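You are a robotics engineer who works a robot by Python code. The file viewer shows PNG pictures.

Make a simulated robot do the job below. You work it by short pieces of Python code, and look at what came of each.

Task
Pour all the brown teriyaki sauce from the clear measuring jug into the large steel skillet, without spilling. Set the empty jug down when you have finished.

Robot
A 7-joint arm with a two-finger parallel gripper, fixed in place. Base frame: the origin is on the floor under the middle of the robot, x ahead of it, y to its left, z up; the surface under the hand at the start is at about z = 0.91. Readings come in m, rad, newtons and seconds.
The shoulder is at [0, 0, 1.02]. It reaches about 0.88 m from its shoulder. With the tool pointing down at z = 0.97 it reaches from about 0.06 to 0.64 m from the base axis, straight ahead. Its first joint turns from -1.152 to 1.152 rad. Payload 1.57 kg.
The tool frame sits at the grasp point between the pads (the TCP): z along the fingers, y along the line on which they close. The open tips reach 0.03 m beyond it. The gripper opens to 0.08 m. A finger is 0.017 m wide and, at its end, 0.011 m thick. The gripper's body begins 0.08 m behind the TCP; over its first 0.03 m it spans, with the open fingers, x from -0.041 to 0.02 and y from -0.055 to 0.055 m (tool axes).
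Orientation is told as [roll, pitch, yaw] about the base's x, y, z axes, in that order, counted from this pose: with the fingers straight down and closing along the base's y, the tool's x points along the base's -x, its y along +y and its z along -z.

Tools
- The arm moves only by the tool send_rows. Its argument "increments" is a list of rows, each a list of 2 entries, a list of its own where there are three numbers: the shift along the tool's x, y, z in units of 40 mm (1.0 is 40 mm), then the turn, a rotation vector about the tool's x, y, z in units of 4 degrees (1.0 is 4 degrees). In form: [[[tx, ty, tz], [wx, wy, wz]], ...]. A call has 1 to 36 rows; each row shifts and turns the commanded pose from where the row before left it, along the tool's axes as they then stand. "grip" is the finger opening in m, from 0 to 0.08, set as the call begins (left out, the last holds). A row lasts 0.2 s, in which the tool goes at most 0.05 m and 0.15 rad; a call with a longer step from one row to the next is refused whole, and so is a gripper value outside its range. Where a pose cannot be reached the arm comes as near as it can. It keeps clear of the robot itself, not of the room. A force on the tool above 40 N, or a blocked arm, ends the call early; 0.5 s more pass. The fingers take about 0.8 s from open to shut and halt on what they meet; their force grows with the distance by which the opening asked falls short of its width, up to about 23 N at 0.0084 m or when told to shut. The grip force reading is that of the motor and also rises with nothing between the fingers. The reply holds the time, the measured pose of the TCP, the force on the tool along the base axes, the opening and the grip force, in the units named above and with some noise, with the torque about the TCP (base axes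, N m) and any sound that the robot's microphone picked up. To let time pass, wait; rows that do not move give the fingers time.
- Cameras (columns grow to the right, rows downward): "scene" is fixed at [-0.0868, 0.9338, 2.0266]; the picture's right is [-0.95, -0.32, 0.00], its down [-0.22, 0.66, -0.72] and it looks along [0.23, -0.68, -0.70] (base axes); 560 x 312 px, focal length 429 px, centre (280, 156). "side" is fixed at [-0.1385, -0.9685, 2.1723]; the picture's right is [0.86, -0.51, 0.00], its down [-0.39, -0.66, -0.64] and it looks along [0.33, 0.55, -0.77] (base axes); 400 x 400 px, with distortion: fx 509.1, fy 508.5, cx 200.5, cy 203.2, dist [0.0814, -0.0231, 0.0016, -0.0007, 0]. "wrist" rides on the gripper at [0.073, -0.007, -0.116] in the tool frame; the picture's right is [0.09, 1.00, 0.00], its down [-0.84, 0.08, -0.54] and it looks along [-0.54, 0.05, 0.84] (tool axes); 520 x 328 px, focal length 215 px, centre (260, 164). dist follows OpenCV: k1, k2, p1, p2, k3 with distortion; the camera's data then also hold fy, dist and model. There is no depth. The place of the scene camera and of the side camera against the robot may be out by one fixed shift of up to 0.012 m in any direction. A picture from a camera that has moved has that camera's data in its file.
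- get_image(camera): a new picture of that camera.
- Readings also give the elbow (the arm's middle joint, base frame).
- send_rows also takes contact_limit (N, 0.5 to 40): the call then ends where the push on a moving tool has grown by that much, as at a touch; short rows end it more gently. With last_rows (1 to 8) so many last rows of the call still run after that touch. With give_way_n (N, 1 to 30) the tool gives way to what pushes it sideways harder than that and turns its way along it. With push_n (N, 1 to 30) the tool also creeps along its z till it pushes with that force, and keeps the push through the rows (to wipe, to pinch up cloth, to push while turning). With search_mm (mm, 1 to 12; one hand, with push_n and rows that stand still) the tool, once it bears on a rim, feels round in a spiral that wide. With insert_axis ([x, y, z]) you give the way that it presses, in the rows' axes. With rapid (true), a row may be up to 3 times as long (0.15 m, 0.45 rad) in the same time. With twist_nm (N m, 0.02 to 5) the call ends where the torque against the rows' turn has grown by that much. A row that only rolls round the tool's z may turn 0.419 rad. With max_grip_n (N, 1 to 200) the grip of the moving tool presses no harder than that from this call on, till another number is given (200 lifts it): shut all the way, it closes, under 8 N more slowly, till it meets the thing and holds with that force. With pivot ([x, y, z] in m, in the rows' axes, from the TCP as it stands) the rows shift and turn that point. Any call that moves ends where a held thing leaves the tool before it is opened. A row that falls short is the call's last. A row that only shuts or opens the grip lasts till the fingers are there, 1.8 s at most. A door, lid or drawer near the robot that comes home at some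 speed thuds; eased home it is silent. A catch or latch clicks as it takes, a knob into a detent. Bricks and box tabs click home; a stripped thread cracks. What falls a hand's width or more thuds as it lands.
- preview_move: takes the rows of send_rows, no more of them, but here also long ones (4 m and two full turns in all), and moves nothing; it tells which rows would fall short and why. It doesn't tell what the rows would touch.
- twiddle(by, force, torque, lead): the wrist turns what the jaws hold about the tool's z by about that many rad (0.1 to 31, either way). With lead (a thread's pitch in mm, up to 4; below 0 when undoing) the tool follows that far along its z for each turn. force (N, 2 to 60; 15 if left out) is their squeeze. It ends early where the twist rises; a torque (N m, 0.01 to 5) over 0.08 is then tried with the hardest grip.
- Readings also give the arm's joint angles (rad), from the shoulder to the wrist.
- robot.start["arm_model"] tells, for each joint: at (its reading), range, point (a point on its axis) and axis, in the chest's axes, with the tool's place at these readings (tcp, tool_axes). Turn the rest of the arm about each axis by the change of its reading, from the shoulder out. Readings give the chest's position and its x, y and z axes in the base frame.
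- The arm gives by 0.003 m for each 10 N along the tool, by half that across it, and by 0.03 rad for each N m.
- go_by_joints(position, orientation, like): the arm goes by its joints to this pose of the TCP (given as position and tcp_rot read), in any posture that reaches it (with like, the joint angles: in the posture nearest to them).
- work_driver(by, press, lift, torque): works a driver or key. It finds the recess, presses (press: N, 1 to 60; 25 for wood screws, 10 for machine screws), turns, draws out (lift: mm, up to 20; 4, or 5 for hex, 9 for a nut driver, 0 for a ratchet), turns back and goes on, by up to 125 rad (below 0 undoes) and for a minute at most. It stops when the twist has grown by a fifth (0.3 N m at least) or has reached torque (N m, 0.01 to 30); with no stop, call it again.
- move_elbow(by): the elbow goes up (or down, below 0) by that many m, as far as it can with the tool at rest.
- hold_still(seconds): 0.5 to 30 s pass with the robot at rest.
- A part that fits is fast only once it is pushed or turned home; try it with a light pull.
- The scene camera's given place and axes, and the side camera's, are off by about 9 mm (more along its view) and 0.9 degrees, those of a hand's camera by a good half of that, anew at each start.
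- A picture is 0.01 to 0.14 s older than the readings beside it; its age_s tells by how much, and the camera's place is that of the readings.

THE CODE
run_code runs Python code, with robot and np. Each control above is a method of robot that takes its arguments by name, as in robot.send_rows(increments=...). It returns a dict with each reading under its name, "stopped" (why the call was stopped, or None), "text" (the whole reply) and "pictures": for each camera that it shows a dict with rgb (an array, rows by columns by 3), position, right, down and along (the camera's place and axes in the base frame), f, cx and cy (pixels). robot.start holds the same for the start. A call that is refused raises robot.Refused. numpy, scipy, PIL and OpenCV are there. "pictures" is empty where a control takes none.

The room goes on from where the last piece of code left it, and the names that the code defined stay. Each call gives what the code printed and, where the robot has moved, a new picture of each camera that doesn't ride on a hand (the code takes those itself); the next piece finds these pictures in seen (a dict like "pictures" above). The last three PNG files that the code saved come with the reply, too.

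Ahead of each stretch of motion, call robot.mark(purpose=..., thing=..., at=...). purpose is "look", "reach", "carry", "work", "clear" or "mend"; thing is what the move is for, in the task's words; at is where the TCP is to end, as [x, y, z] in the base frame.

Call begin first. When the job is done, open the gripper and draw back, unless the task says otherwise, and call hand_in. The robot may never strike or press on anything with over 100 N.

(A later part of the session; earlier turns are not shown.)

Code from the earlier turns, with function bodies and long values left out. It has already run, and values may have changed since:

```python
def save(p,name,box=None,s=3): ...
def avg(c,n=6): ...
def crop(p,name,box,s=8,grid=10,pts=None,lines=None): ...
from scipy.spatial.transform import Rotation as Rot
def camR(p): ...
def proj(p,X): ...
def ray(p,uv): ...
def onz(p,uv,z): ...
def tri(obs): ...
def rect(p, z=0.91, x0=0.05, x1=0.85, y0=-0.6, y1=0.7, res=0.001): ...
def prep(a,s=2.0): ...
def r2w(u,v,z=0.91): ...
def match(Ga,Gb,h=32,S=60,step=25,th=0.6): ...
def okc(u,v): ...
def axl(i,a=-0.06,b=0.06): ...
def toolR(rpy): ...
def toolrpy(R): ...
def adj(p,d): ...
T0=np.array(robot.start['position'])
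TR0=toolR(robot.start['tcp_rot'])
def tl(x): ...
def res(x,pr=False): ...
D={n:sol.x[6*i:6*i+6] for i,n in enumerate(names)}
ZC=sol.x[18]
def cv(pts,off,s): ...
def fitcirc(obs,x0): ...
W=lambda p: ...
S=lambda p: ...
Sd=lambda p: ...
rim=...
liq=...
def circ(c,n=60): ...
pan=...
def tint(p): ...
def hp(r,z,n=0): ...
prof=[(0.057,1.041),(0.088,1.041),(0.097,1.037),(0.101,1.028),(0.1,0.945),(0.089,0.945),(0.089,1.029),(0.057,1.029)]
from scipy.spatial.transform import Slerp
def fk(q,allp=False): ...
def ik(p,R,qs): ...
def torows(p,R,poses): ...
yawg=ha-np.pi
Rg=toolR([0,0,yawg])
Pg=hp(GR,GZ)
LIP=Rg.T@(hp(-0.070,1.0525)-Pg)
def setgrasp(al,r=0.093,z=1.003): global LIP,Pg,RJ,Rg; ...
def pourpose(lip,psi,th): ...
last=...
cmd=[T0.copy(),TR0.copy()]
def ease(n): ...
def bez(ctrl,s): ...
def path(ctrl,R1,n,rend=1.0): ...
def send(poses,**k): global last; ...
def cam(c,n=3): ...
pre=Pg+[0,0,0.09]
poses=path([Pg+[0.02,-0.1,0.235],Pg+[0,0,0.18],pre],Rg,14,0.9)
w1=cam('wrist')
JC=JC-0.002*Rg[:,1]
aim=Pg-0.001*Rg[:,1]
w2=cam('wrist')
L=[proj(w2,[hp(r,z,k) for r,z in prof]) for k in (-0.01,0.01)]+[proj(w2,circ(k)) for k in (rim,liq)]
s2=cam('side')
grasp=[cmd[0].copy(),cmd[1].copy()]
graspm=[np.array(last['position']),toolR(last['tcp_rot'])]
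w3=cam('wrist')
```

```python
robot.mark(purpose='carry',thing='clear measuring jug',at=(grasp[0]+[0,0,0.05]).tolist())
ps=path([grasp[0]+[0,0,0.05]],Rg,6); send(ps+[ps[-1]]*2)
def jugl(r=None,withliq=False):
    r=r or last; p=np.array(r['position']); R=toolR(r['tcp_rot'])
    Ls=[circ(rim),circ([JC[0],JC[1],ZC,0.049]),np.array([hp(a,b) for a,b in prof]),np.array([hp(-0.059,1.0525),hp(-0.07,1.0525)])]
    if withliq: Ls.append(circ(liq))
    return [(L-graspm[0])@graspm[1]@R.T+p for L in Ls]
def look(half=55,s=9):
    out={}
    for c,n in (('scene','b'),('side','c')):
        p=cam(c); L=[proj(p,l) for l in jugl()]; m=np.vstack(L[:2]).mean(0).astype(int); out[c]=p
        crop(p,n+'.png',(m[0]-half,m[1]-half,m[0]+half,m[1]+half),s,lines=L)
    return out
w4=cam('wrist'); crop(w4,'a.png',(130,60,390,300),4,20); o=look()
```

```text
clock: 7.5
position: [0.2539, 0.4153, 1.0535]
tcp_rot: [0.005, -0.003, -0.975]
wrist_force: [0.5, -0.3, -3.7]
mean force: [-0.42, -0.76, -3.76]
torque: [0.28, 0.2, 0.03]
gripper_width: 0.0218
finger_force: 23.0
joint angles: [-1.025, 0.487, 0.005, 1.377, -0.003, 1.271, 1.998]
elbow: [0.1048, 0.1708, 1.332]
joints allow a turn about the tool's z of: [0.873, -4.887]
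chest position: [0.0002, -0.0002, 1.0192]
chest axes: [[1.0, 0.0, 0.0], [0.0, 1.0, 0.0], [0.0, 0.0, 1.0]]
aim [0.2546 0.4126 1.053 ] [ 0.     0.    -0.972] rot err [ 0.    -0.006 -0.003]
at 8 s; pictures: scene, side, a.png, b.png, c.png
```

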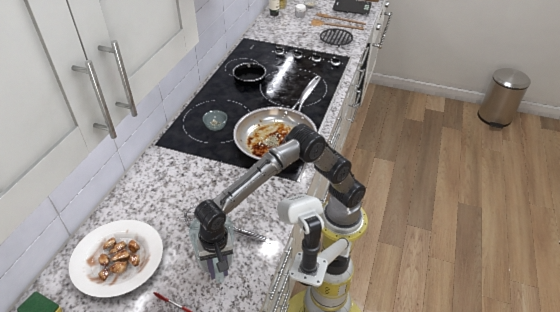

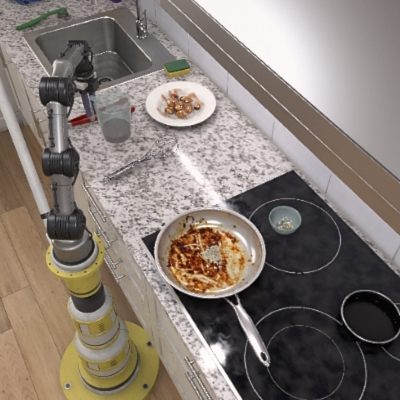

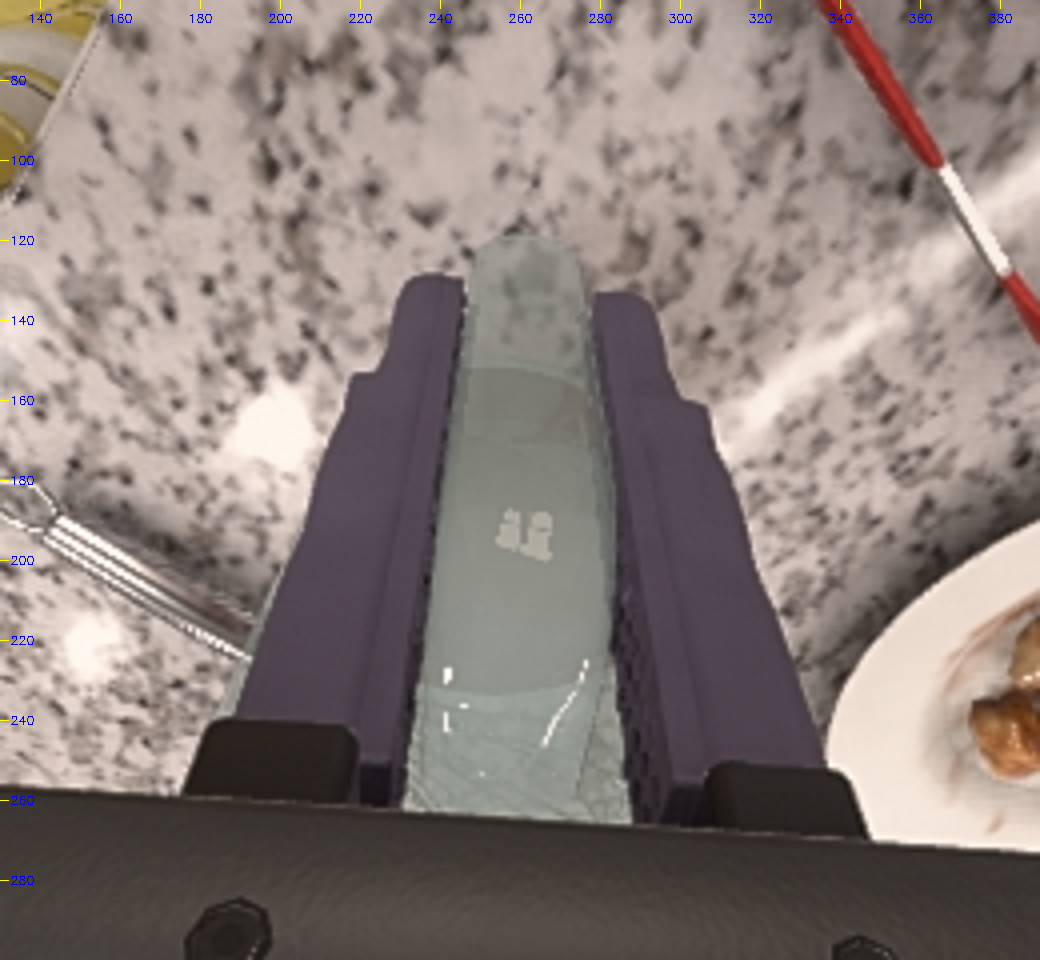

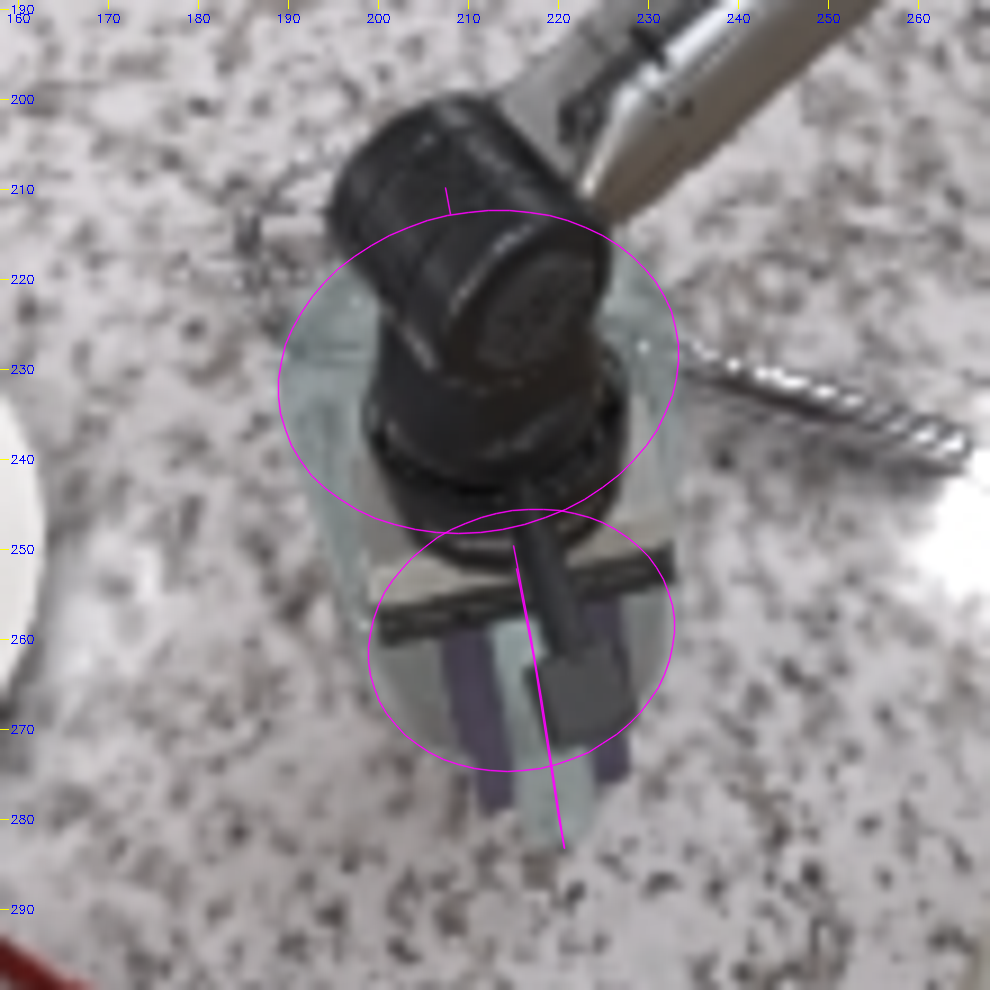

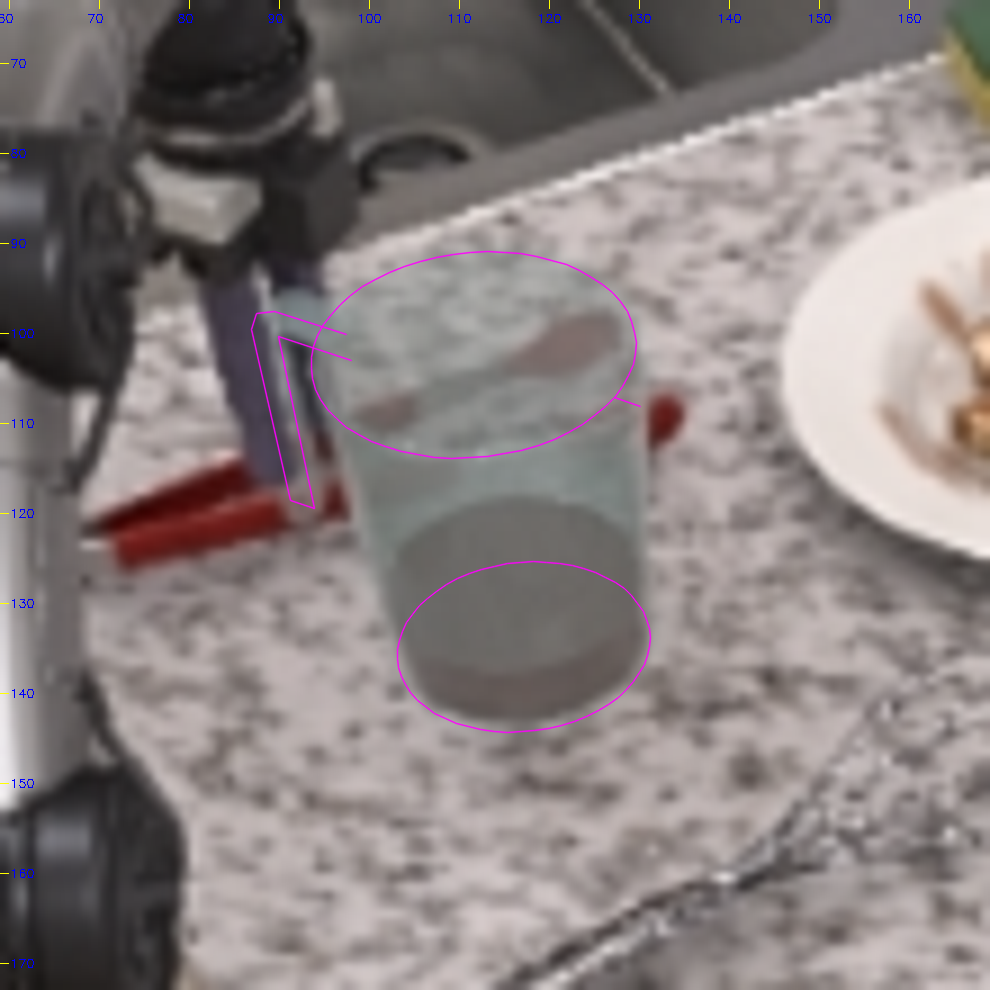

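```python
from scipy.interpolate import PchipInterpolator as PC
def pancrop(o,lines=True):
    for c,n,b,s in (('scene','b',(205,70,345,185),8),('side','c',(130,170,300,320),7)):
        crop(o[c],n+'.png',b,s,lines=[proj(o[c],circ(pan)),proj(o[c],circ([pan[0],pan[1],0.92,0.115]))]+[proj(o[c],l) for l in jugl()] if lines else None)
pancrop(o)
body=np.vstack([circ([JC[0],JC[1],z,np.interp(z,[ZC,1.0525],[0.05,0.06])],36) for z in np.linspace(ZC,1.0525,12)]+[np.array([hp(a,b) for a,b in prof]),[hp(-0.071,1.0525)]])
bodyT=(body-Pg)@Rg
pr=np.array([(r,np.interp(r,[0,0.115,0.135,0.152,0.163],[0.925,0.925,0.94,0.966,0.966])) for r in np.linspace(0,0.163,60)])
def clear(p,R):
    X=bodyT@R.T+p; rz=np.c_[np.hypot(X[:,0]-pan[0],X[:,1]-pan[1]),X[:,2]]
    return np.linalg.norm(rz[:,None]-pr[None],axis=2).min(), X[:,2].min()
BT=Rg.T@(hp(0,ZC)-Pg)
PSI=-182; LXY=[0.348,-0.232]
pe,Re=pourpose(LXY+[1.07],PSI,45); Be=pe+Re@BT; B0=cmd[0]+cmd[1]@BT
def sm(t): t=np.clip(t,0,1); return t*t*(3-2*t)
def carry(t,B0=B0):
    s=sm(t); B=bez([B0,B0+[0.0,-0.02,0],[0.36,0.05,0],[0.38,-0.2,0],Be],s)
    B[2]=B0[2]+(1.02-B0[2])*sm(t/0.25)+(Be[2]-1.02)*sm((t-0.6)/0.4)
    psi=np.degrees(yawg)+(PSI-np.degrees(yawg))*sm((t-0.05)/0.95); th=45*sm((t-0.55)/0.45)
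    R=Rot.from_euler('ZY',[psi,th],degrees=True).as_matrix()@RJ
    return B-R@BT,R
cp=[carry(t) for t in np.arange(1,33)/32]
q=np.array(last['joint angles'])
for (p,R),row in zip(cp,torows(*cmd,cp)):
    q,e=ik(p,R,q); print(p.round(3),'wrist',fk(q,True)[2][5].round(3),'lip',(p+R@LIP).round(3),np.round(clear(p,R),3),round(np.linalg.norm(row[0])*40),round(np.linalg.norm(row[1])*4,1),q.round(2))
lipz=PC([45,55,65,75,85,95,110,122],[1.07,1.043,1.015,0.994,0.984,0.98,0.982,0.99])
for th in range(45,125,5):
    p,R=pourpose(LXY+[float(lipz(th))],PSI,th); q,e=ik(p,R,q); print(th,p.round(3),fk(q,True)[2][5].round(3),np.round(clear(p,R),3),q.round(2))
print(robot.preview_move(increments=torows(*cmd,cp+[pourpose(LXY+[float(lipz(th))],PSI,th) for th in (65,85,105,120)]))['text'])
```

```text
[0.255 0.412 1.056] wrist [0.255 0.412 1.277] lip [0.347 0.277 1.105] [0.373 0.961] 3 0.0 [-1.02  0.49  0.    1.37 -0.    1.28  1.99]
[0.255 0.412 1.063] wrist [0.255 0.412 1.284] lip [0.347 0.276 1.112] [0.372 0.968] 7 0.1 [-1.02  0.48 -0.01  1.36 -0.    1.3   1.99]
[0.256 0.41  1.072] wrist [0.256 0.41  1.293] lip [0.346 0.274 1.122] [0.371 0.978] 10 0.7 [-1.01  0.48 -0.02  1.34 -0.    1.33  2.  ]
[0.258 0.409 1.084] wrist [0.258 0.409 1.305] lip [0.345 0.27  1.133] [0.369 0.989] 12 1.5 [-1.01  0.49 -0.03  1.32 -0.    1.36  2.02]
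[0.262 0.405 1.095] wrist [0.262 0.405 1.316] lip [0.344 0.263 1.144] [0.364 1.001] 12 2.1 [-1.    0.49 -0.04  1.3  -0.    1.4   2.05]
[0.267 0.399 1.105] wrist [0.267 0.399 1.326] lip [0.342 0.254 1.154] [0.358 1.01 ] 12 2.8 [-0.98  0.48 -0.05  1.28 -0.    1.43  2.08]
[0.274 0.391 1.112] wrist [0.274 0.391 1.333] lip [0.34  0.241 1.161] [0.348 1.017] 13 3.4 [-0.96  0.48 -0.06  1.28 -0.    1.44  2.12]
[0.282 0.379 1.114] wrist [0.282 0.379 1.335] lip [0.338 0.225 1.164] [0.334 1.02 ] 15 3.9 [-0.93  0.46 -0.06  1.3  -0.    1.44  2.16]
[0.292 0.363 1.114] wrist [0.292 0.363 1.335] lip [0.336 0.205 1.164] [0.316 1.02 ] 19 4.4 [-0.89  0.44 -0.05  1.33 -0.    1.43  2.19]
[0.303 0.342 1.114] wrist [0.303 0.342 1.335] lip [0.334 0.181 1.164] [0.294 1.02 ] 23 4.8 [-0.85  0.41 -0.05  1.36 -0.    1.42  2.23]
[0.316 0.318 1.114] wrist [0.316 0.318 1.335] lip [0.332 0.155 1.164] [0.269 1.02 ] 28 5.2 [-0.79  0.38 -0.04  1.4  -0.    1.4   2.26]
[0.33  0.289 1.114] wrist [0.33  0.289 1.335] lip [0.331 0.125 1.164] [0.24 1.02] 32 5.5 [-0.72  0.35 -0.04  1.44 -0.    1.39  2.29]
[0.346 0.256 1.114] wrist [0.346 0.256 1.335] lip [0.329 0.093 1.164] [0.208 1.02 ] 36 5.7 [-0.64  0.32 -0.03  1.47 -0.    1.38  2.31]
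[0.362 0.22  1.114] wrist [0.362 0.22  1.335] lip [0.329 0.059 1.164] [0.175 1.02 ] 40 5.9 [-0.55  0.3  -0.03  1.5  -0.    1.37  2.32]
[0.378 0.181 1.114] wrist [0.378 0.181 1.335] lip [0.328 0.024 1.164] [0.141 1.02 ] 42 6.1 [-0.45  0.29 -0.02  1.51 -0.    1.36  2.33]
[0.395 0.14  1.114] wrist [0.395 0.14  1.335] lip [ 0.329 -0.01   1.164] [0.108 1.02 ] 44 6.2 [-0.34  0.29 -0.02  1.51 -0.    1.36  2.33]
[0.413 0.097 1.114] wrist [0.413 0.097 1.335] lip [ 0.33  -0.044  1.164] [0.079 1.02 ] 45 6.2 [-0.23  0.3  -0.03  1.49 -0.    1.37  2.33]
[0.43  0.055 1.115] wrist [0.43  0.055 1.336] lip [ 0.333 -0.077  1.164] [0.059 1.02 ] 46 6.2 [-0.13  0.33 -0.03  1.46  0.    1.38  2.33]
[0.446 0.013 1.116] wrist [0.443 0.009 1.337] lip [ 0.334 -0.109  1.162] [0.053 1.019] 46 6.2 [-0.02  0.36 -0.04  1.42  0.02  1.39  2.33]
[ 0.46  -0.029  1.12 ] wrist [ 0.45  -0.038  1.34 ] lip [ 0.335 -0.14   1.16 ] [0.051 1.017] 44 6.4 [ 0.08  0.39 -0.05  1.37  0.04  1.38  2.33]
[ 0.471 -0.069  1.124] wrist [ 0.451 -0.084  1.344] lip [ 0.334 -0.168  1.155] [0.05  1.014] 42 6.6 [ 0.18  0.42 -0.06  1.33  0.08  1.37  2.32]
[ 0.481 -0.106  1.129] wrist [ 0.447 -0.125  1.347] lip [ 0.333 -0.191  1.149] [0.051 1.011] 38 6.7 [ 0.27  0.44 -0.06  1.3   0.13  1.35  2.32]
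[ 0.488 -0.139  1.134] wrist [ 0.438 -0.161  1.348] lip [ 0.332 -0.21   1.142] [0.052 1.007] 34 6.8 [ 0.35  0.45 -0.07  1.29  0.18  1.3   2.33]
[ 0.493 -0.166  1.139] wrist [ 0.426 -0.19   1.348] lip [ 0.331 -0.224  1.133] [0.052 1.003] 28 6.8 [ 0.42  0.44 -0.07  1.29  0.24  1.24  2.33]
[ 0.496 -0.189  1.143] wrist [ 0.411 -0.211  1.346] lip [ 0.331 -0.233  1.123] [0.051 0.999] 23 6.6 [ 0.47  0.43 -0.06  1.31  0.3   1.17  2.33]
[ 0.498 -0.206  1.146] wrist [ 0.396 -0.226  1.341] lip [ 0.333 -0.238  1.113] [0.048 0.995] 18 6.2 [ 0.52  0.4  -0.05  1.35  0.35  1.08  2.32]
[ 0.499 -0.219  1.149] wrist [ 0.381 -0.233  1.335] lip [ 0.335 -0.239  1.102] [0.043 0.992] 13 5.8 [ 0.55  0.37 -0.03  1.4   0.42  0.98  2.31]
[ 0.499 -0.227  1.15 ] wrist [ 0.368 -0.236  1.328] lip [ 0.338 -0.238  1.092] [0.037 0.989] 9 5.1 [ 0.57  0.34 -0.01  1.45  0.48  0.89  2.29]
[ 0.499 -0.233  1.151] wrist [ 0.357 -0.236  1.32 ] lip [ 0.342 -0.237  1.083] [0.031 0.986] 5 4.3 [0.58 0.3  0.01 1.5  0.54 0.8  2.26]
[ 0.499 -0.235  1.151] wrist [ 0.349 -0.234  1.314] lip [ 0.345 -0.234  1.076] [0.026 0.984] 3 3.3 [0.59 0.28 0.02 1.54 0.59 0.73 2.23]
[ 0.499 -0.237  1.151] wrist [ 0.344 -0.233  1.309] lip [ 0.347 -0.233  1.072] [0.023 0.983] 1 2.1 [0.59 0.26 0.04 1.57 0.63 0.69 2.2 ]
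[ 0.499 -0.237  1.151] wrist [ 0.343 -0.232  1.307] lip [ 0.348 -0.232  1.07 ] [0.022 0.982] 0 0.7 [0.59 0.25 0.04 1.58 0.65 0.67 2.19]
45 [ 0.499 -0.237  1.151] [ 0.343 -0.232  1.307] [0.022 0.982] [0.59 0.25 0.04 1.58 0.65 0.67 2.19]
50 [ 0.491 -0.237  1.15 ] [ 0.322 -0.231  1.293] [0.016 0.98 ] [0.62 0.19 0.09 1.65 0.85 0.6  1.98]
55 [ 0.483 -0.237  1.149] [ 0.302 -0.23   1.276] [0.011 0.977] [0.65 0.12 0.17 1.71 1.1  0.56 1.73]
60 [ 0.473 -0.236  1.146] [ 0.282 -0.23   1.256] [0.008 0.974] [0.68 0.04 0.28 1.74 1.36 0.56 1.45]
65 [ 0.462 -0.236  1.143] [ 0.262 -0.229  1.236] [0.006 0.972] [ 0.72 -0.03  0.4   1.77  1.6   0.61  1.2 ]
70 [ 0.451 -0.236  1.14 ] [ 0.243 -0.228  1.216] [0.007 0.973] [ 0.75 -0.1   0.49  1.8   1.79  0.69  1.  ]
75 [ 0.438 -0.235  1.14 ] [ 0.225 -0.228  1.197] [0.01  0.976] [ 0.79 -0.14  0.57  1.82  1.92  0.78  0.85]
80 [ 0.425 -0.235  1.141] [ 0.208 -0.227  1.179] [0.017 0.983] [ 0.83 -0.18  0.64  1.85  2.02  0.89  0.74]
85 [ 0.412 -0.234  1.143] [ 0.192 -0.227  1.162] [0.026 0.983] [ 0.87 -0.21  0.69  1.88  2.09  1.01  0.66]
90 [ 0.397 -0.234  1.145] [ 0.177 -0.226  1.145] [0.035 0.98 ] [ 0.91 -0.23  0.75  1.91  2.14  1.14  0.59]
95 [ 0.383 -0.233  1.148] [ 0.163 -0.226  1.128] [0.045 0.979] [ 0.95 -0.24  0.8   1.93  2.17  1.26  0.53]
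100 [ 0.368 -0.233  1.15 ] [ 0.151 -0.225  1.112] [0.054 0.979] [ 0.98 -0.25  0.84  1.94  2.19  1.39  0.49]
105 [ 0.353 -0.232  1.152] [ 0.14  -0.225  1.095] [0.055 0.98 ] [ 1.01 -0.25  0.89  1.95  2.21  1.51  0.45]
110 [ 0.338 -0.232  1.153] [ 0.131 -0.224  1.077] [0.056 0.981] [ 1.04 -0.24  0.94  1.95  2.22  1.64  0.41]
115 [ 0.324 -0.231  1.154] [ 0.123 -0.224  1.06 ] [0.058 0.983] [ 1.07 -0.22  0.99  1.94  2.23  1.76  0.37]
120 [ 0.309 -0.231  1.155] [ 0.118 -0.224  1.044] [0.062 0.987] [ 1.09 -0.21  1.04  1.93  2.23  1.88  0.35]
every row is in reach
at 8 s; pictures: scene, side, b.png, c.png
```

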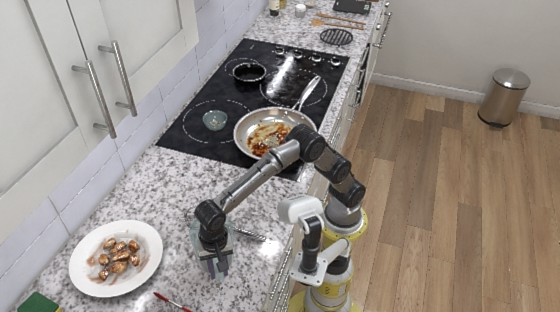

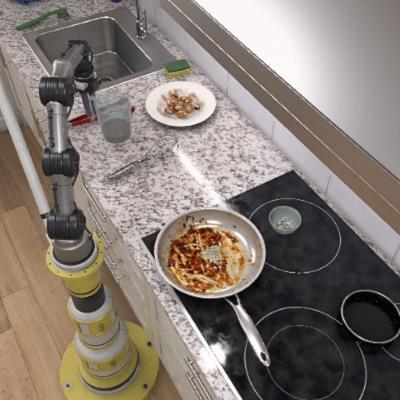

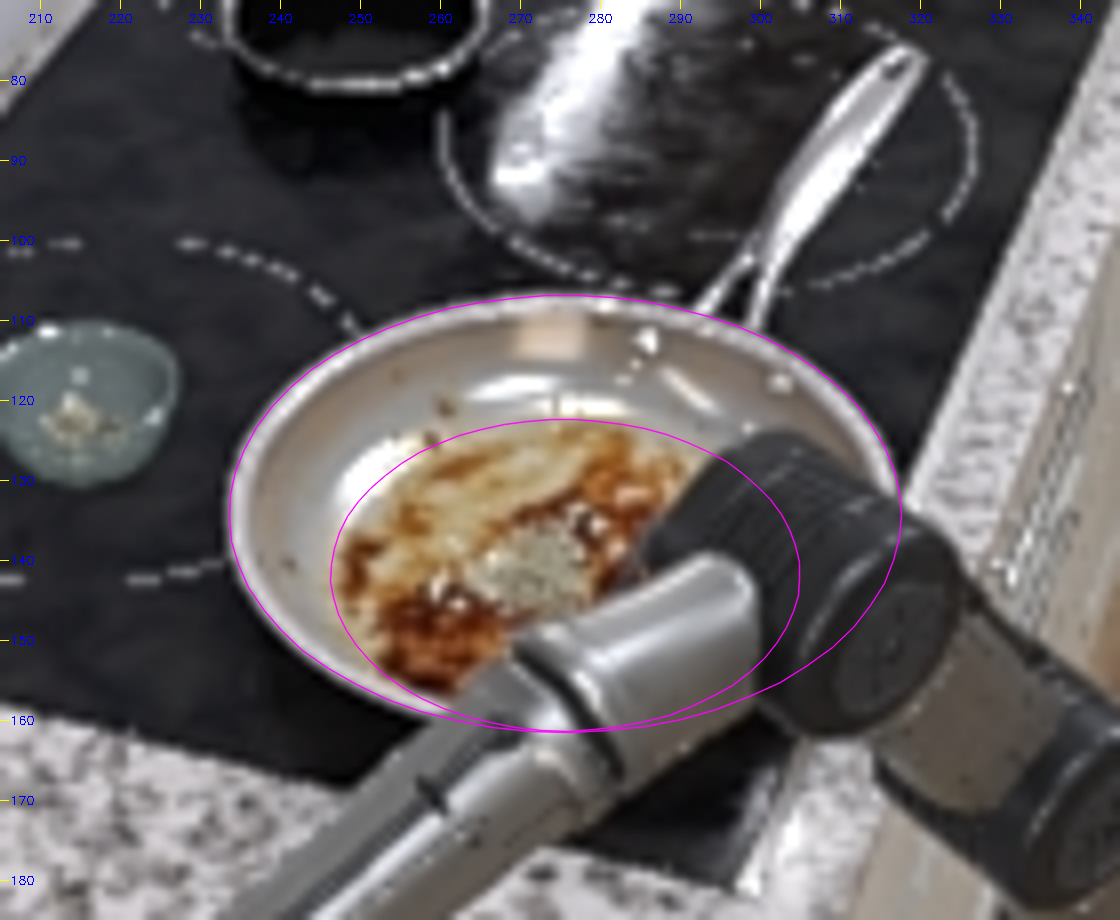

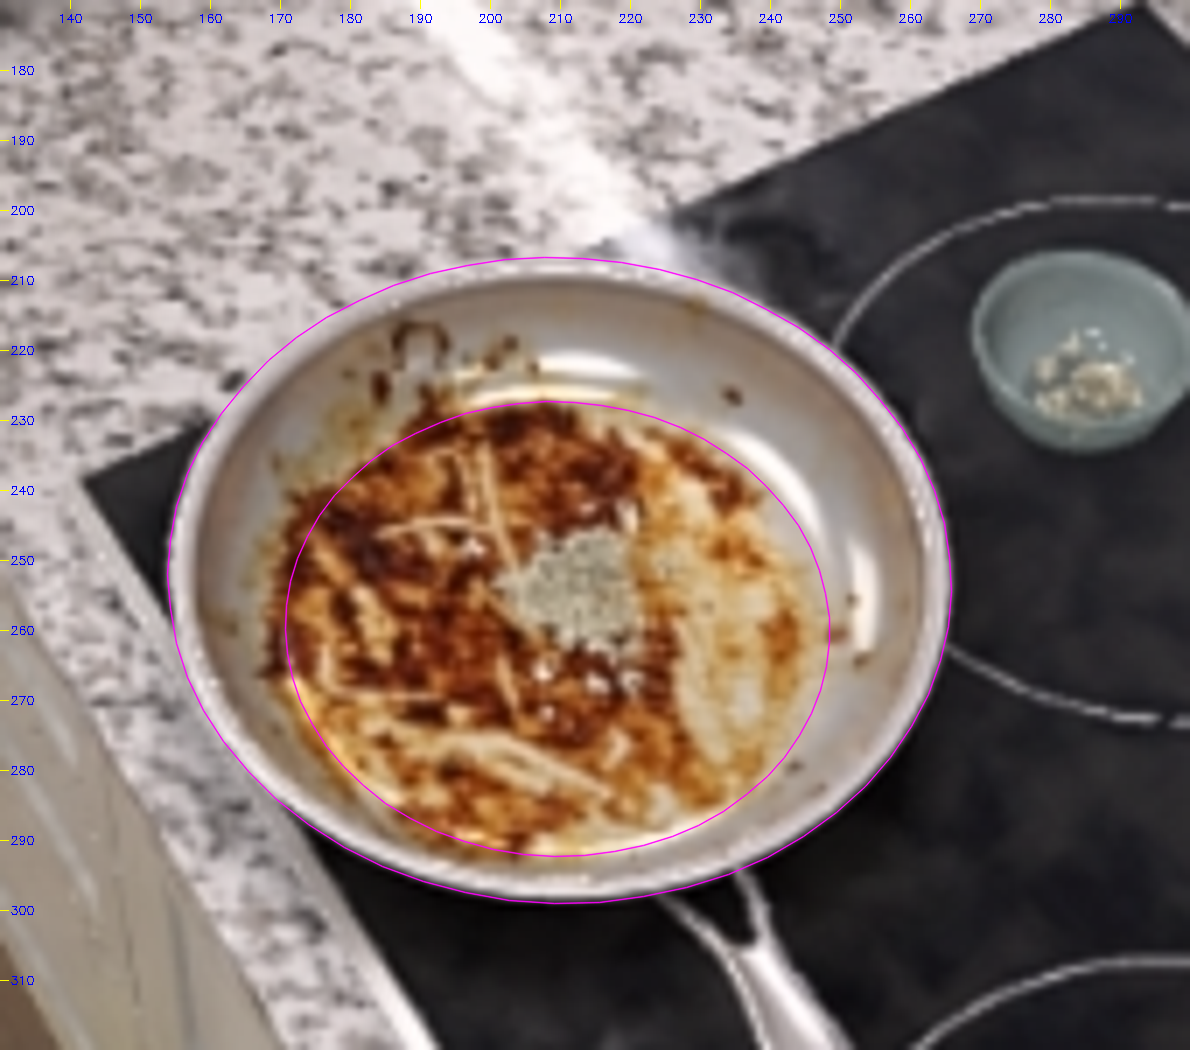

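```python
lipz=PC([45,55,65,75,85,95,110,122],[1.072,1.046,1.02,0.998,0.984,0.98,0.982,0.99])
lipx=PC([45,70,85,110,122],[0.325,0.325,0.332,0.348,0.35]); lipy=PC([45,80,110,122],[-0.243,-0.243,-0.233,-0.23])
def pp(th): return pourpose([float(lipx(th)),float(lipy(th)),float(lipz(th))],PSI,th)
pe,Re=pp(45); Be=pe+Re@BT
def carry(t,B0=B0):
    s=sm(t); B=bez([B0,B0+[0.0,-0.04,0],[0.33,0.05,0],[0.35,-0.2,0],Be],s)
    B[2]=B0[2]+(1.01-B0[2])*sm(t/0.25)+(Be[2]-1.01)*sm((t-0.5)/0.5)
    psi=np.degrees(yawg)+(PSI-np.degrees(yawg))*sm((t-0.05)/0.95); th=45*sm((t-0.55)/0.45)
    R=Rot.from_euler('ZY',[psi,th],degrees=True).as_matrix()@RJ
    return B-R@BT,R
cp=[carry(t) for t in np.arange(1,33)/32]
q=np.array(last['joint angles'])
for (p,R),row in list(zip(cp,torows(*cmd,cp)))[1::2]:
    q,e=ik(p,R,q); print(p.round(3),'wrist',fk(q,True)[2][5].round(3),'B',(p+R@BT).round(3),np.round(clear(p,R),3),round(np.linalg.norm(row[0])*40),round(np.linalg.norm(row[1])*4,1),q.round(2))
for th in range(45,125,5):
    p,R=pp(th); q,e=ik(p,R,q); print(th,p.round(3),np.round(clear(p,R),3),q.round(2))
print(robot.preview_move(increments=torows(*cmd,cp+[pp(th) for th in (65,85,105,120)]))['text'])
# volume kept against tilt
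g=np.mgrid[-0.07:0.07:0.002,-0.06:0.06:0.002,0.004:0.144:0.002].reshape(3,-1).T
g=g[np.hypot(g[:,0],g[:,1])<np.interp(g[:,2],[0,0.144],[0.047,0.057])]
print('start ml',(g[:,2]<0.032).sum()*8e-3)
for th in range(55,92,4):
    t=np.radians(th); h=-g[:,0]*np.sin(t)+g[:,2]*np.cos(t)
    print(th,[(h<-r*np.sin(t)+0.144*np.cos(t)).sum()*8//1000 for r in (0.057,0.069)])
```

```text
[0.255 0.411 1.061] wrist [0.255 0.411 1.282] B [0.308 0.333 0.967] [0.372 0.967] 6 0.1 [-1.02  0.48 -0.    1.37 -0.    1.29  1.99]
[0.258 0.405 1.079] wrist [0.258 0.405 1.3  ] B [0.308 0.326 0.984] [0.366 0.984] 10 1.5 [-1.01  0.48 -0.02  1.35 -0.    1.34  2.02]
[0.266 0.394 1.096] wrist [0.266 0.394 1.317] B [0.309 0.31  1.002] [0.351 1.002] 12 2.8 [-0.98  0.46 -0.04  1.33 -0.    1.39  2.08]
[0.279 0.371 1.104] wrist [0.279 0.371 1.325] B [0.311 0.283 1.01 ] [0.325 1.01 ] 15 3.9 [-0.93  0.43 -0.04  1.36 -0.    1.4   2.15]
[0.296 0.334 1.104] wrist [0.296 0.334 1.325] B [0.314 0.242 1.01 ] [0.284 1.01 ] 23 4.8 [-0.85  0.37 -0.03  1.43 -0.    1.37  2.23]
[0.319 0.281 1.104] wrist [0.319 0.281 1.325] B [0.319 0.187 1.01 ] [0.23 1.01] 31 5.5 [-0.72  0.3  -0.01  1.51 -0.    1.34  2.29]
[0.346 0.212 1.104] wrist [0.346 0.212 1.325] B [0.327 0.12  1.01 ] [0.165 1.01 ] 38 5.9 [-0.55  0.25 -0.    1.58 -0.    1.32  2.33]
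[0.375 0.134 1.104] wrist [0.375 0.134 1.325] B [0.337 0.048 1.01 ] [0.097 1.01 ] 43 6.2 [-0.34  0.22  0.    1.61 -0.    1.31  2.33]
[0.406 0.051 1.105] wrist [0.406 0.05  1.326] B [ 0.351 -0.025  1.01 ] [0.047 1.01 ] 45 6.2 [-0.12  0.26 -0.01  1.57  0.    1.32  2.33]
[ 0.434 -0.034  1.111] wrist [ 0.424 -0.042  1.332] B [ 0.368 -0.092  1.012] [0.043 1.009] 44 6.4 [ 0.1   0.31 -0.02  1.49  0.04  1.32  2.31]
[ 0.454 -0.111  1.122] wrist [ 0.421 -0.13   1.34 ] B [ 0.388 -0.149  1.013] [0.046 1.004] 39 6.7 [ 0.3   0.35 -0.04  1.42  0.13  1.29  2.29]
[ 0.467 -0.172  1.134] wrist [ 0.4   -0.196  1.344] B [ 0.411 -0.192  1.015] [0.056 0.999] 29 6.8 [ 0.46  0.37 -0.04  1.39  0.25  1.2   2.28]
[ 0.473 -0.214  1.144] wrist [ 0.37  -0.233  1.339] B [ 0.435 -0.221  1.017] [0.057 0.993] 19 6.2 [ 0.56  0.34 -0.03  1.43  0.38  1.06  2.26]
[ 0.475 -0.236  1.15 ] wrist [ 0.344 -0.246  1.328] B [ 0.456 -0.238  1.018] [0.05  0.989] 10 5.1 [0.62 0.29 0.   1.51 0.51 0.89 2.22]
[ 0.476 -0.246  1.152] wrist [ 0.326 -0.245  1.315] B [ 0.471 -0.246  1.019] [0.041 0.986] 4 3.3 [0.64 0.24 0.03 1.58 0.63 0.75 2.16]
[ 0.476 -0.248  1.153] wrist [ 0.32  -0.243  1.309] B [ 0.476 -0.248  1.02 ] [0.036 0.984] 1 0.7 [0.65 0.22 0.05 1.62 0.69 0.7  2.12]
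45 [ 0.476 -0.248  1.153] [0.036 0.984] [0.65 0.22 0.05 1.62 0.69 0.7  2.12]
50 [ 0.468 -0.248  1.153] [0.032 0.982] [0.68 0.16 0.1  1.68 0.88 0.64 1.92]
55 [ 0.46  -0.248  1.152] [0.027 0.98 ] [0.71 0.09 0.17 1.74 1.11 0.61 1.68]
60 [ 0.45  -0.247  1.15 ] [0.023 0.978] [0.75 0.03 0.26 1.78 1.35 0.62 1.43]
65 [ 0.439 -0.247  1.148] [0.02  0.977] [ 0.79 -0.04  0.35  1.82  1.56  0.67  1.21]
70 [ 0.428 -0.247  1.145] [0.018 0.978] [ 0.83 -0.09  0.43  1.85  1.73  0.74  1.02]
75 [ 0.416 -0.246  1.144] [0.018 0.98 ] [ 0.87 -0.13  0.51  1.88  1.86  0.84  0.87]
80 [ 0.406 -0.246  1.143] [0.02  0.984] [ 0.9  -0.15  0.57  1.91  1.96  0.95  0.75]
85 [ 0.396 -0.245  1.143] [0.026 0.983] [ 0.93 -0.17  0.63  1.94  2.04  1.06  0.66]
90 [ 0.385 -0.243  1.145] [0.036 0.98 ] [ 0.96 -0.18  0.68  1.96  2.09  1.18  0.59]
95 [ 0.374 -0.24   1.148] [0.047 0.979] [ 0.99 -0.19  0.72  1.97  2.14  1.29  0.53]
100 [ 0.363 -0.238  1.15 ] [0.054 0.979] [ 1.01 -0.19  0.77  1.99  2.17  1.41  0.47]
105 [ 0.351 -0.235  1.152] [0.055 0.98 ] [ 1.03 -0.19  0.82  1.99  2.2   1.53  0.43]
110 [ 0.338 -0.233  1.153] [0.056 0.981] [ 1.04 -0.18  0.87  2.    2.22  1.66  0.38]
115 [ 0.325 -0.231  1.154] [0.058 0.983] [ 1.06 -0.17  0.92  1.99  2.23  1.78  0.35]
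120 [ 0.311 -0.229  1.155] [0.062 0.987] [ 1.08 -0.15  0.97  1.98  2.23  1.9   0.32]
every row is in reach
start ml 204.336
55 [np.int64(486), np.int64(353)]
59 [np.int64(396), np.int64(265)]
63 [np.int64(313), np.int64(188)]
67 [np.int64(234), np.int64(121)]
71 [np.int64(165), np.int64(66)]
75 [np.int64(104), np.int64(26)]
79 [np.int64(53), np.int64(2)]
83 [np.int64(15), np.int64(0)]
87 [np.int64(0), np.int64(0)]
91 [np.int64(0), np.int64(0)]
at 8 s; pictures: scene, side
```

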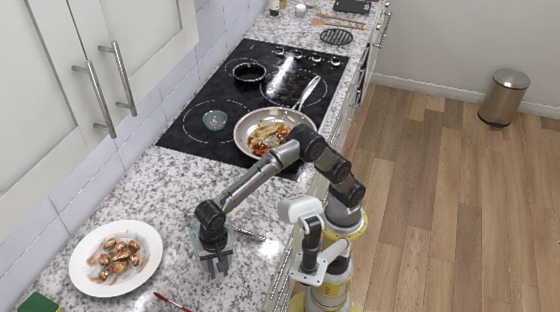

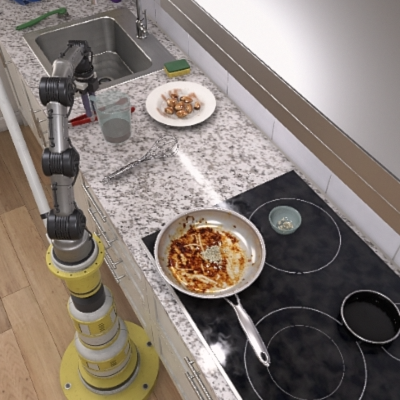

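```python
robot.mark(purpose='carry',thing='clear measuring jug',at=cp[-1][0].tolist())
send(cp)
def lipnow(): return (np.array(last['position'])+toolR(last['tcp_rot'])@LIP).round(3)
print('lip',lipnow())
w5=cam('wrist'); save(w5,'a.png',s=2.5); o=look(70,7)
```

```text
clock: 14.2
position: [0.4756, -0.2484, 1.1536]
tcp_rot: [0.002, 0.785, 3.111]
wrist_force: [0.8, 0.2, -3.2]
torque: [-0.02, -0.16, 0.03]
gripper_width: 0.0218
finger_force: 23.0
joint angles: [0.648, 0.18, 0.122, 1.573, 0.677, 0.702, 2.128]
elbow: [0.0927, -0.0737, 1.3691]
joints allow a turn about the tool's z of: [0.873, -5.061]
chest position: [0.0002, -0.0002, 1.0192]
chest axes: [[1.0, 0.0, 0.0], [0.0, 1.0, 0.0], [0.0, 0.0, 1.0]]
aim [ 0.4759 -0.2483  1.153 ] [0.    0.785 3.107] rot err [-0.001  0.     0.003]
lip [ 0.325 -0.244  1.073]
at 14 s; pictures: scene, side, a.png, b.png, c.png
```

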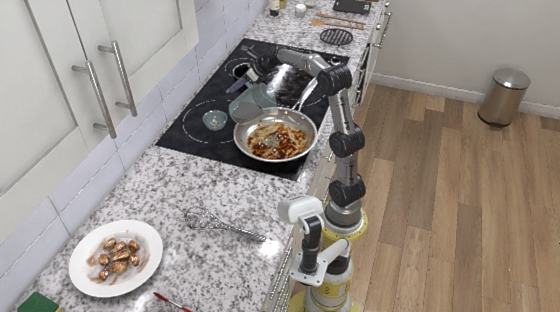

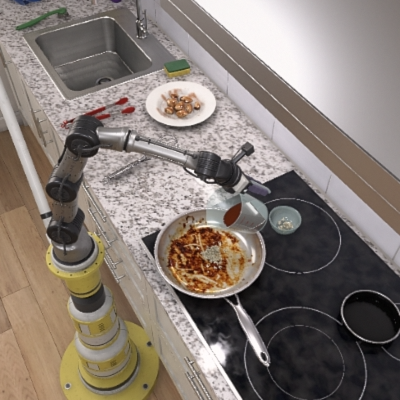

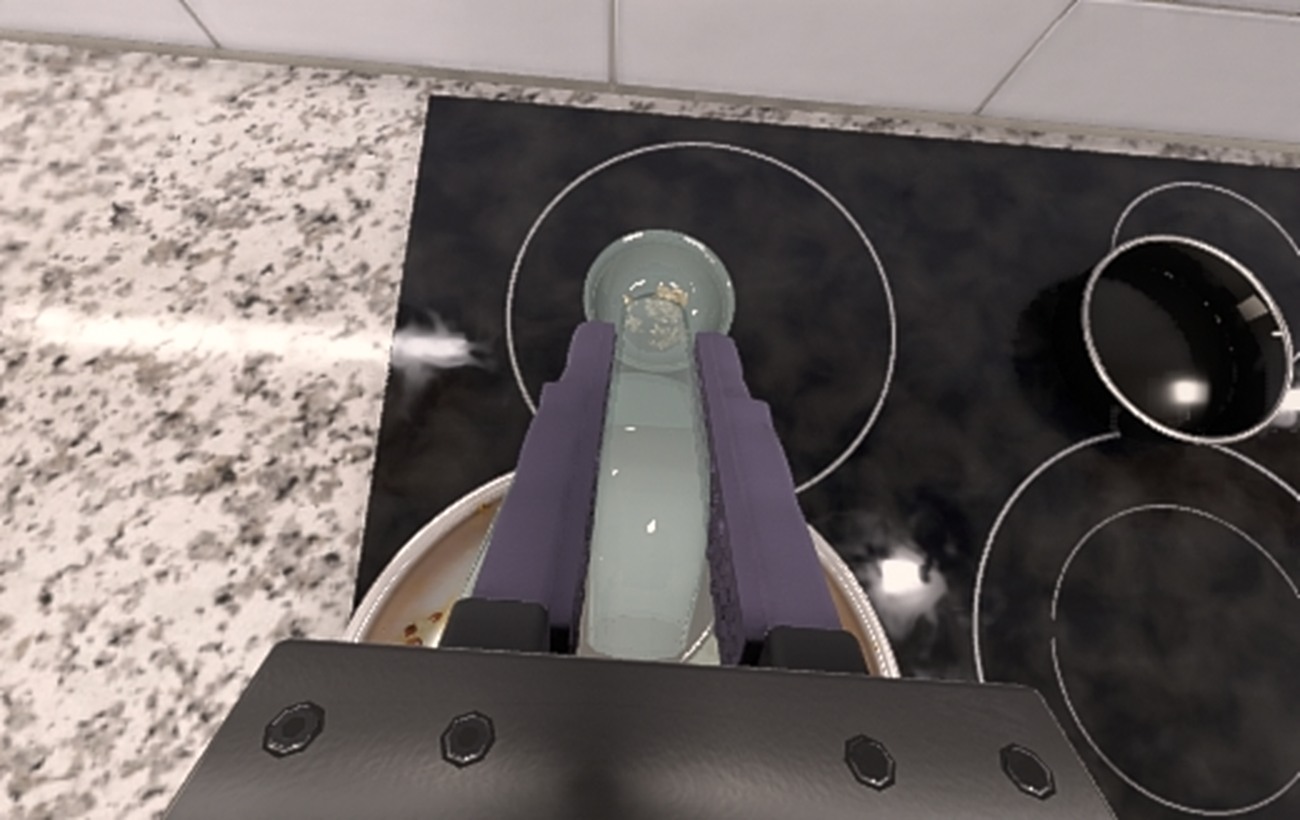

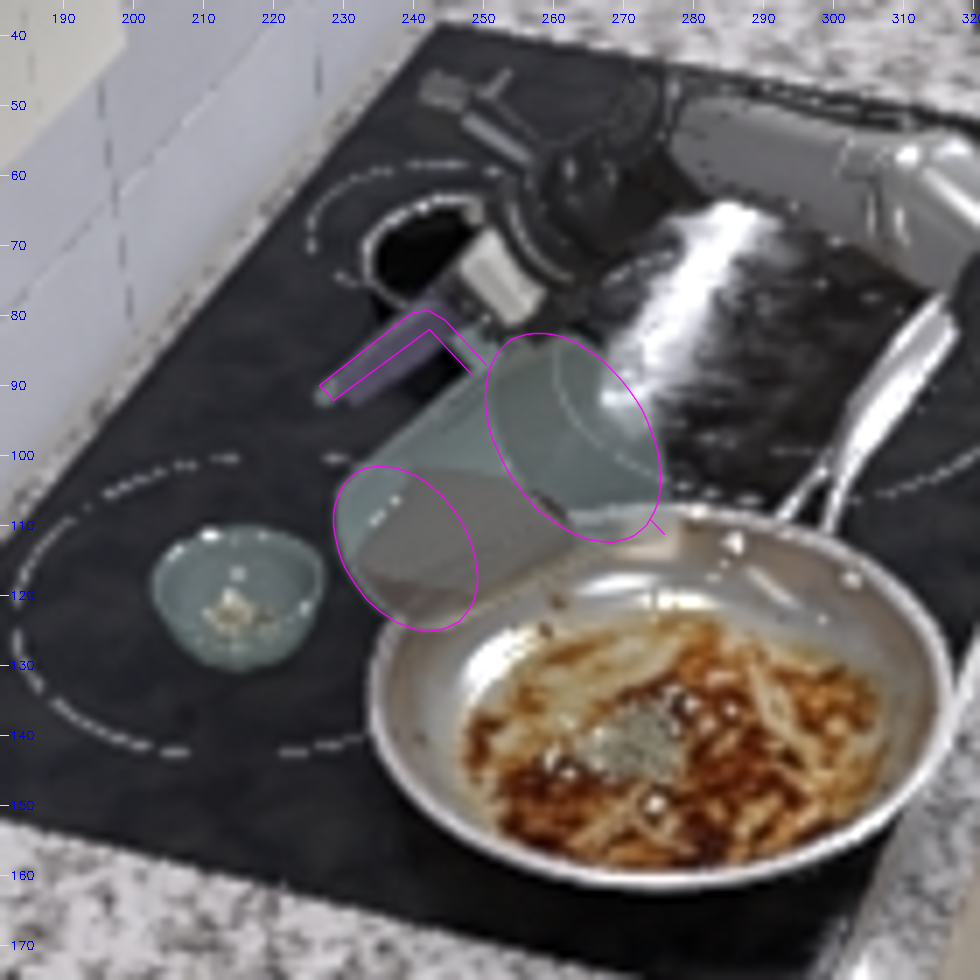

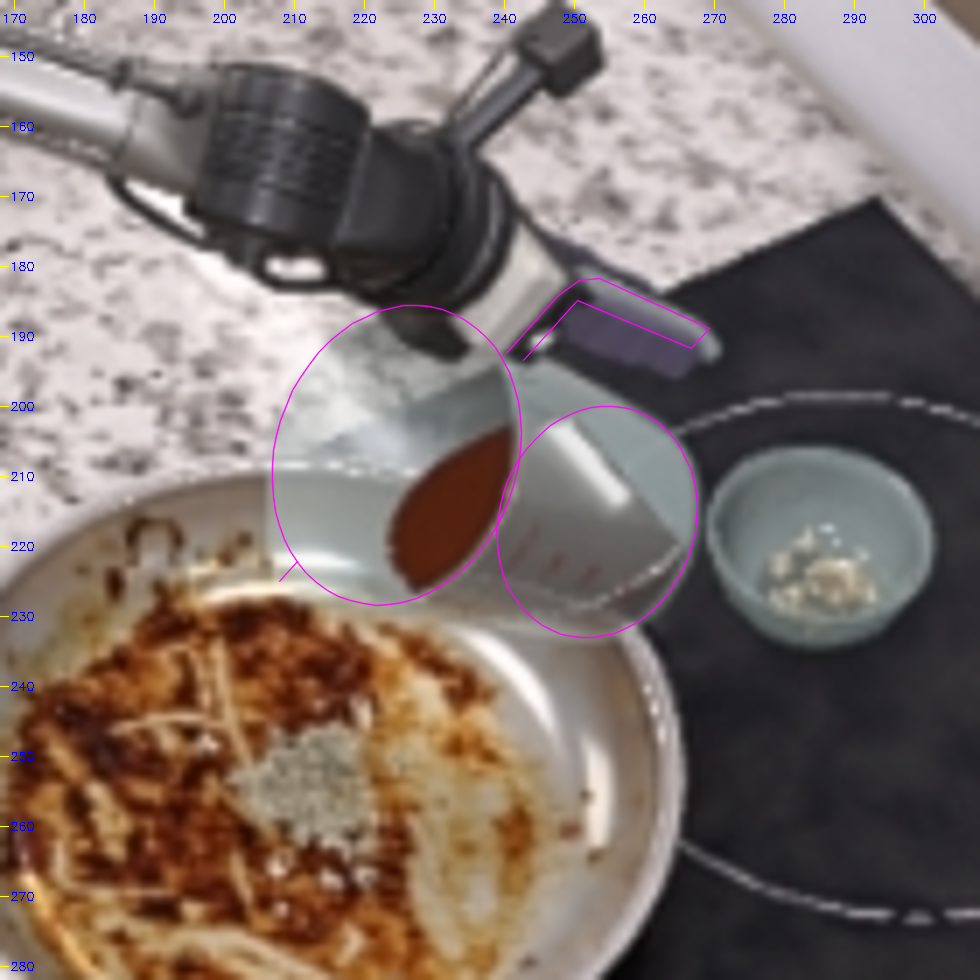

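```python
ths=PC([0,1,3,8,12,36],[45,46,51,62,66,86])(np.arange(1,37))
ps=[pp(t) for t in ths]
print(robot.preview_move(increments=torows(*cmd,ps))['text'])
robot.mark(purpose='work',thing='brown teriyaki sauce into the large steel skillet',at=pp(115)[0].tolist())
send(ps); print('lip',lipnow())
o={c:cam(c,1) for c in ('scene','side')}; pancrop(o,False)
```

```text
every row is in reach
clock: 21.9
position: [0.3926, -0.2431, 1.1413]
tcp_rot: [-0.08, 1.5, 3.022]
wrist_force: [0.3, -0.5, -1.6]
torque: [-0.01, 0.0, 0.02]
gripper_width: 0.0218
finger_force: 23.1
joint angles: [0.937, -0.236, 0.733, 1.885, 2.046, 1.072, 0.667]
elbow: [0.0419, -0.0568, 1.3472]
joints allow a turn about the tool's z of: [2.443, -4.014]
chest position: [0.0002, -0.0002, 1.0192]
chest axes: [[1.0, 0.0, 0.0], [0.0, 1.0, 0.0], [0.0, 0.0, 1.0]]
aim [ 0.3933 -0.2444  1.1435] [0.    1.501 3.107] rot err [ 0.006  0.001 -0.005]
lip [ 0.332 -0.24   0.981]
at 22 s; pictures: scene, side, b.png, c.png
```

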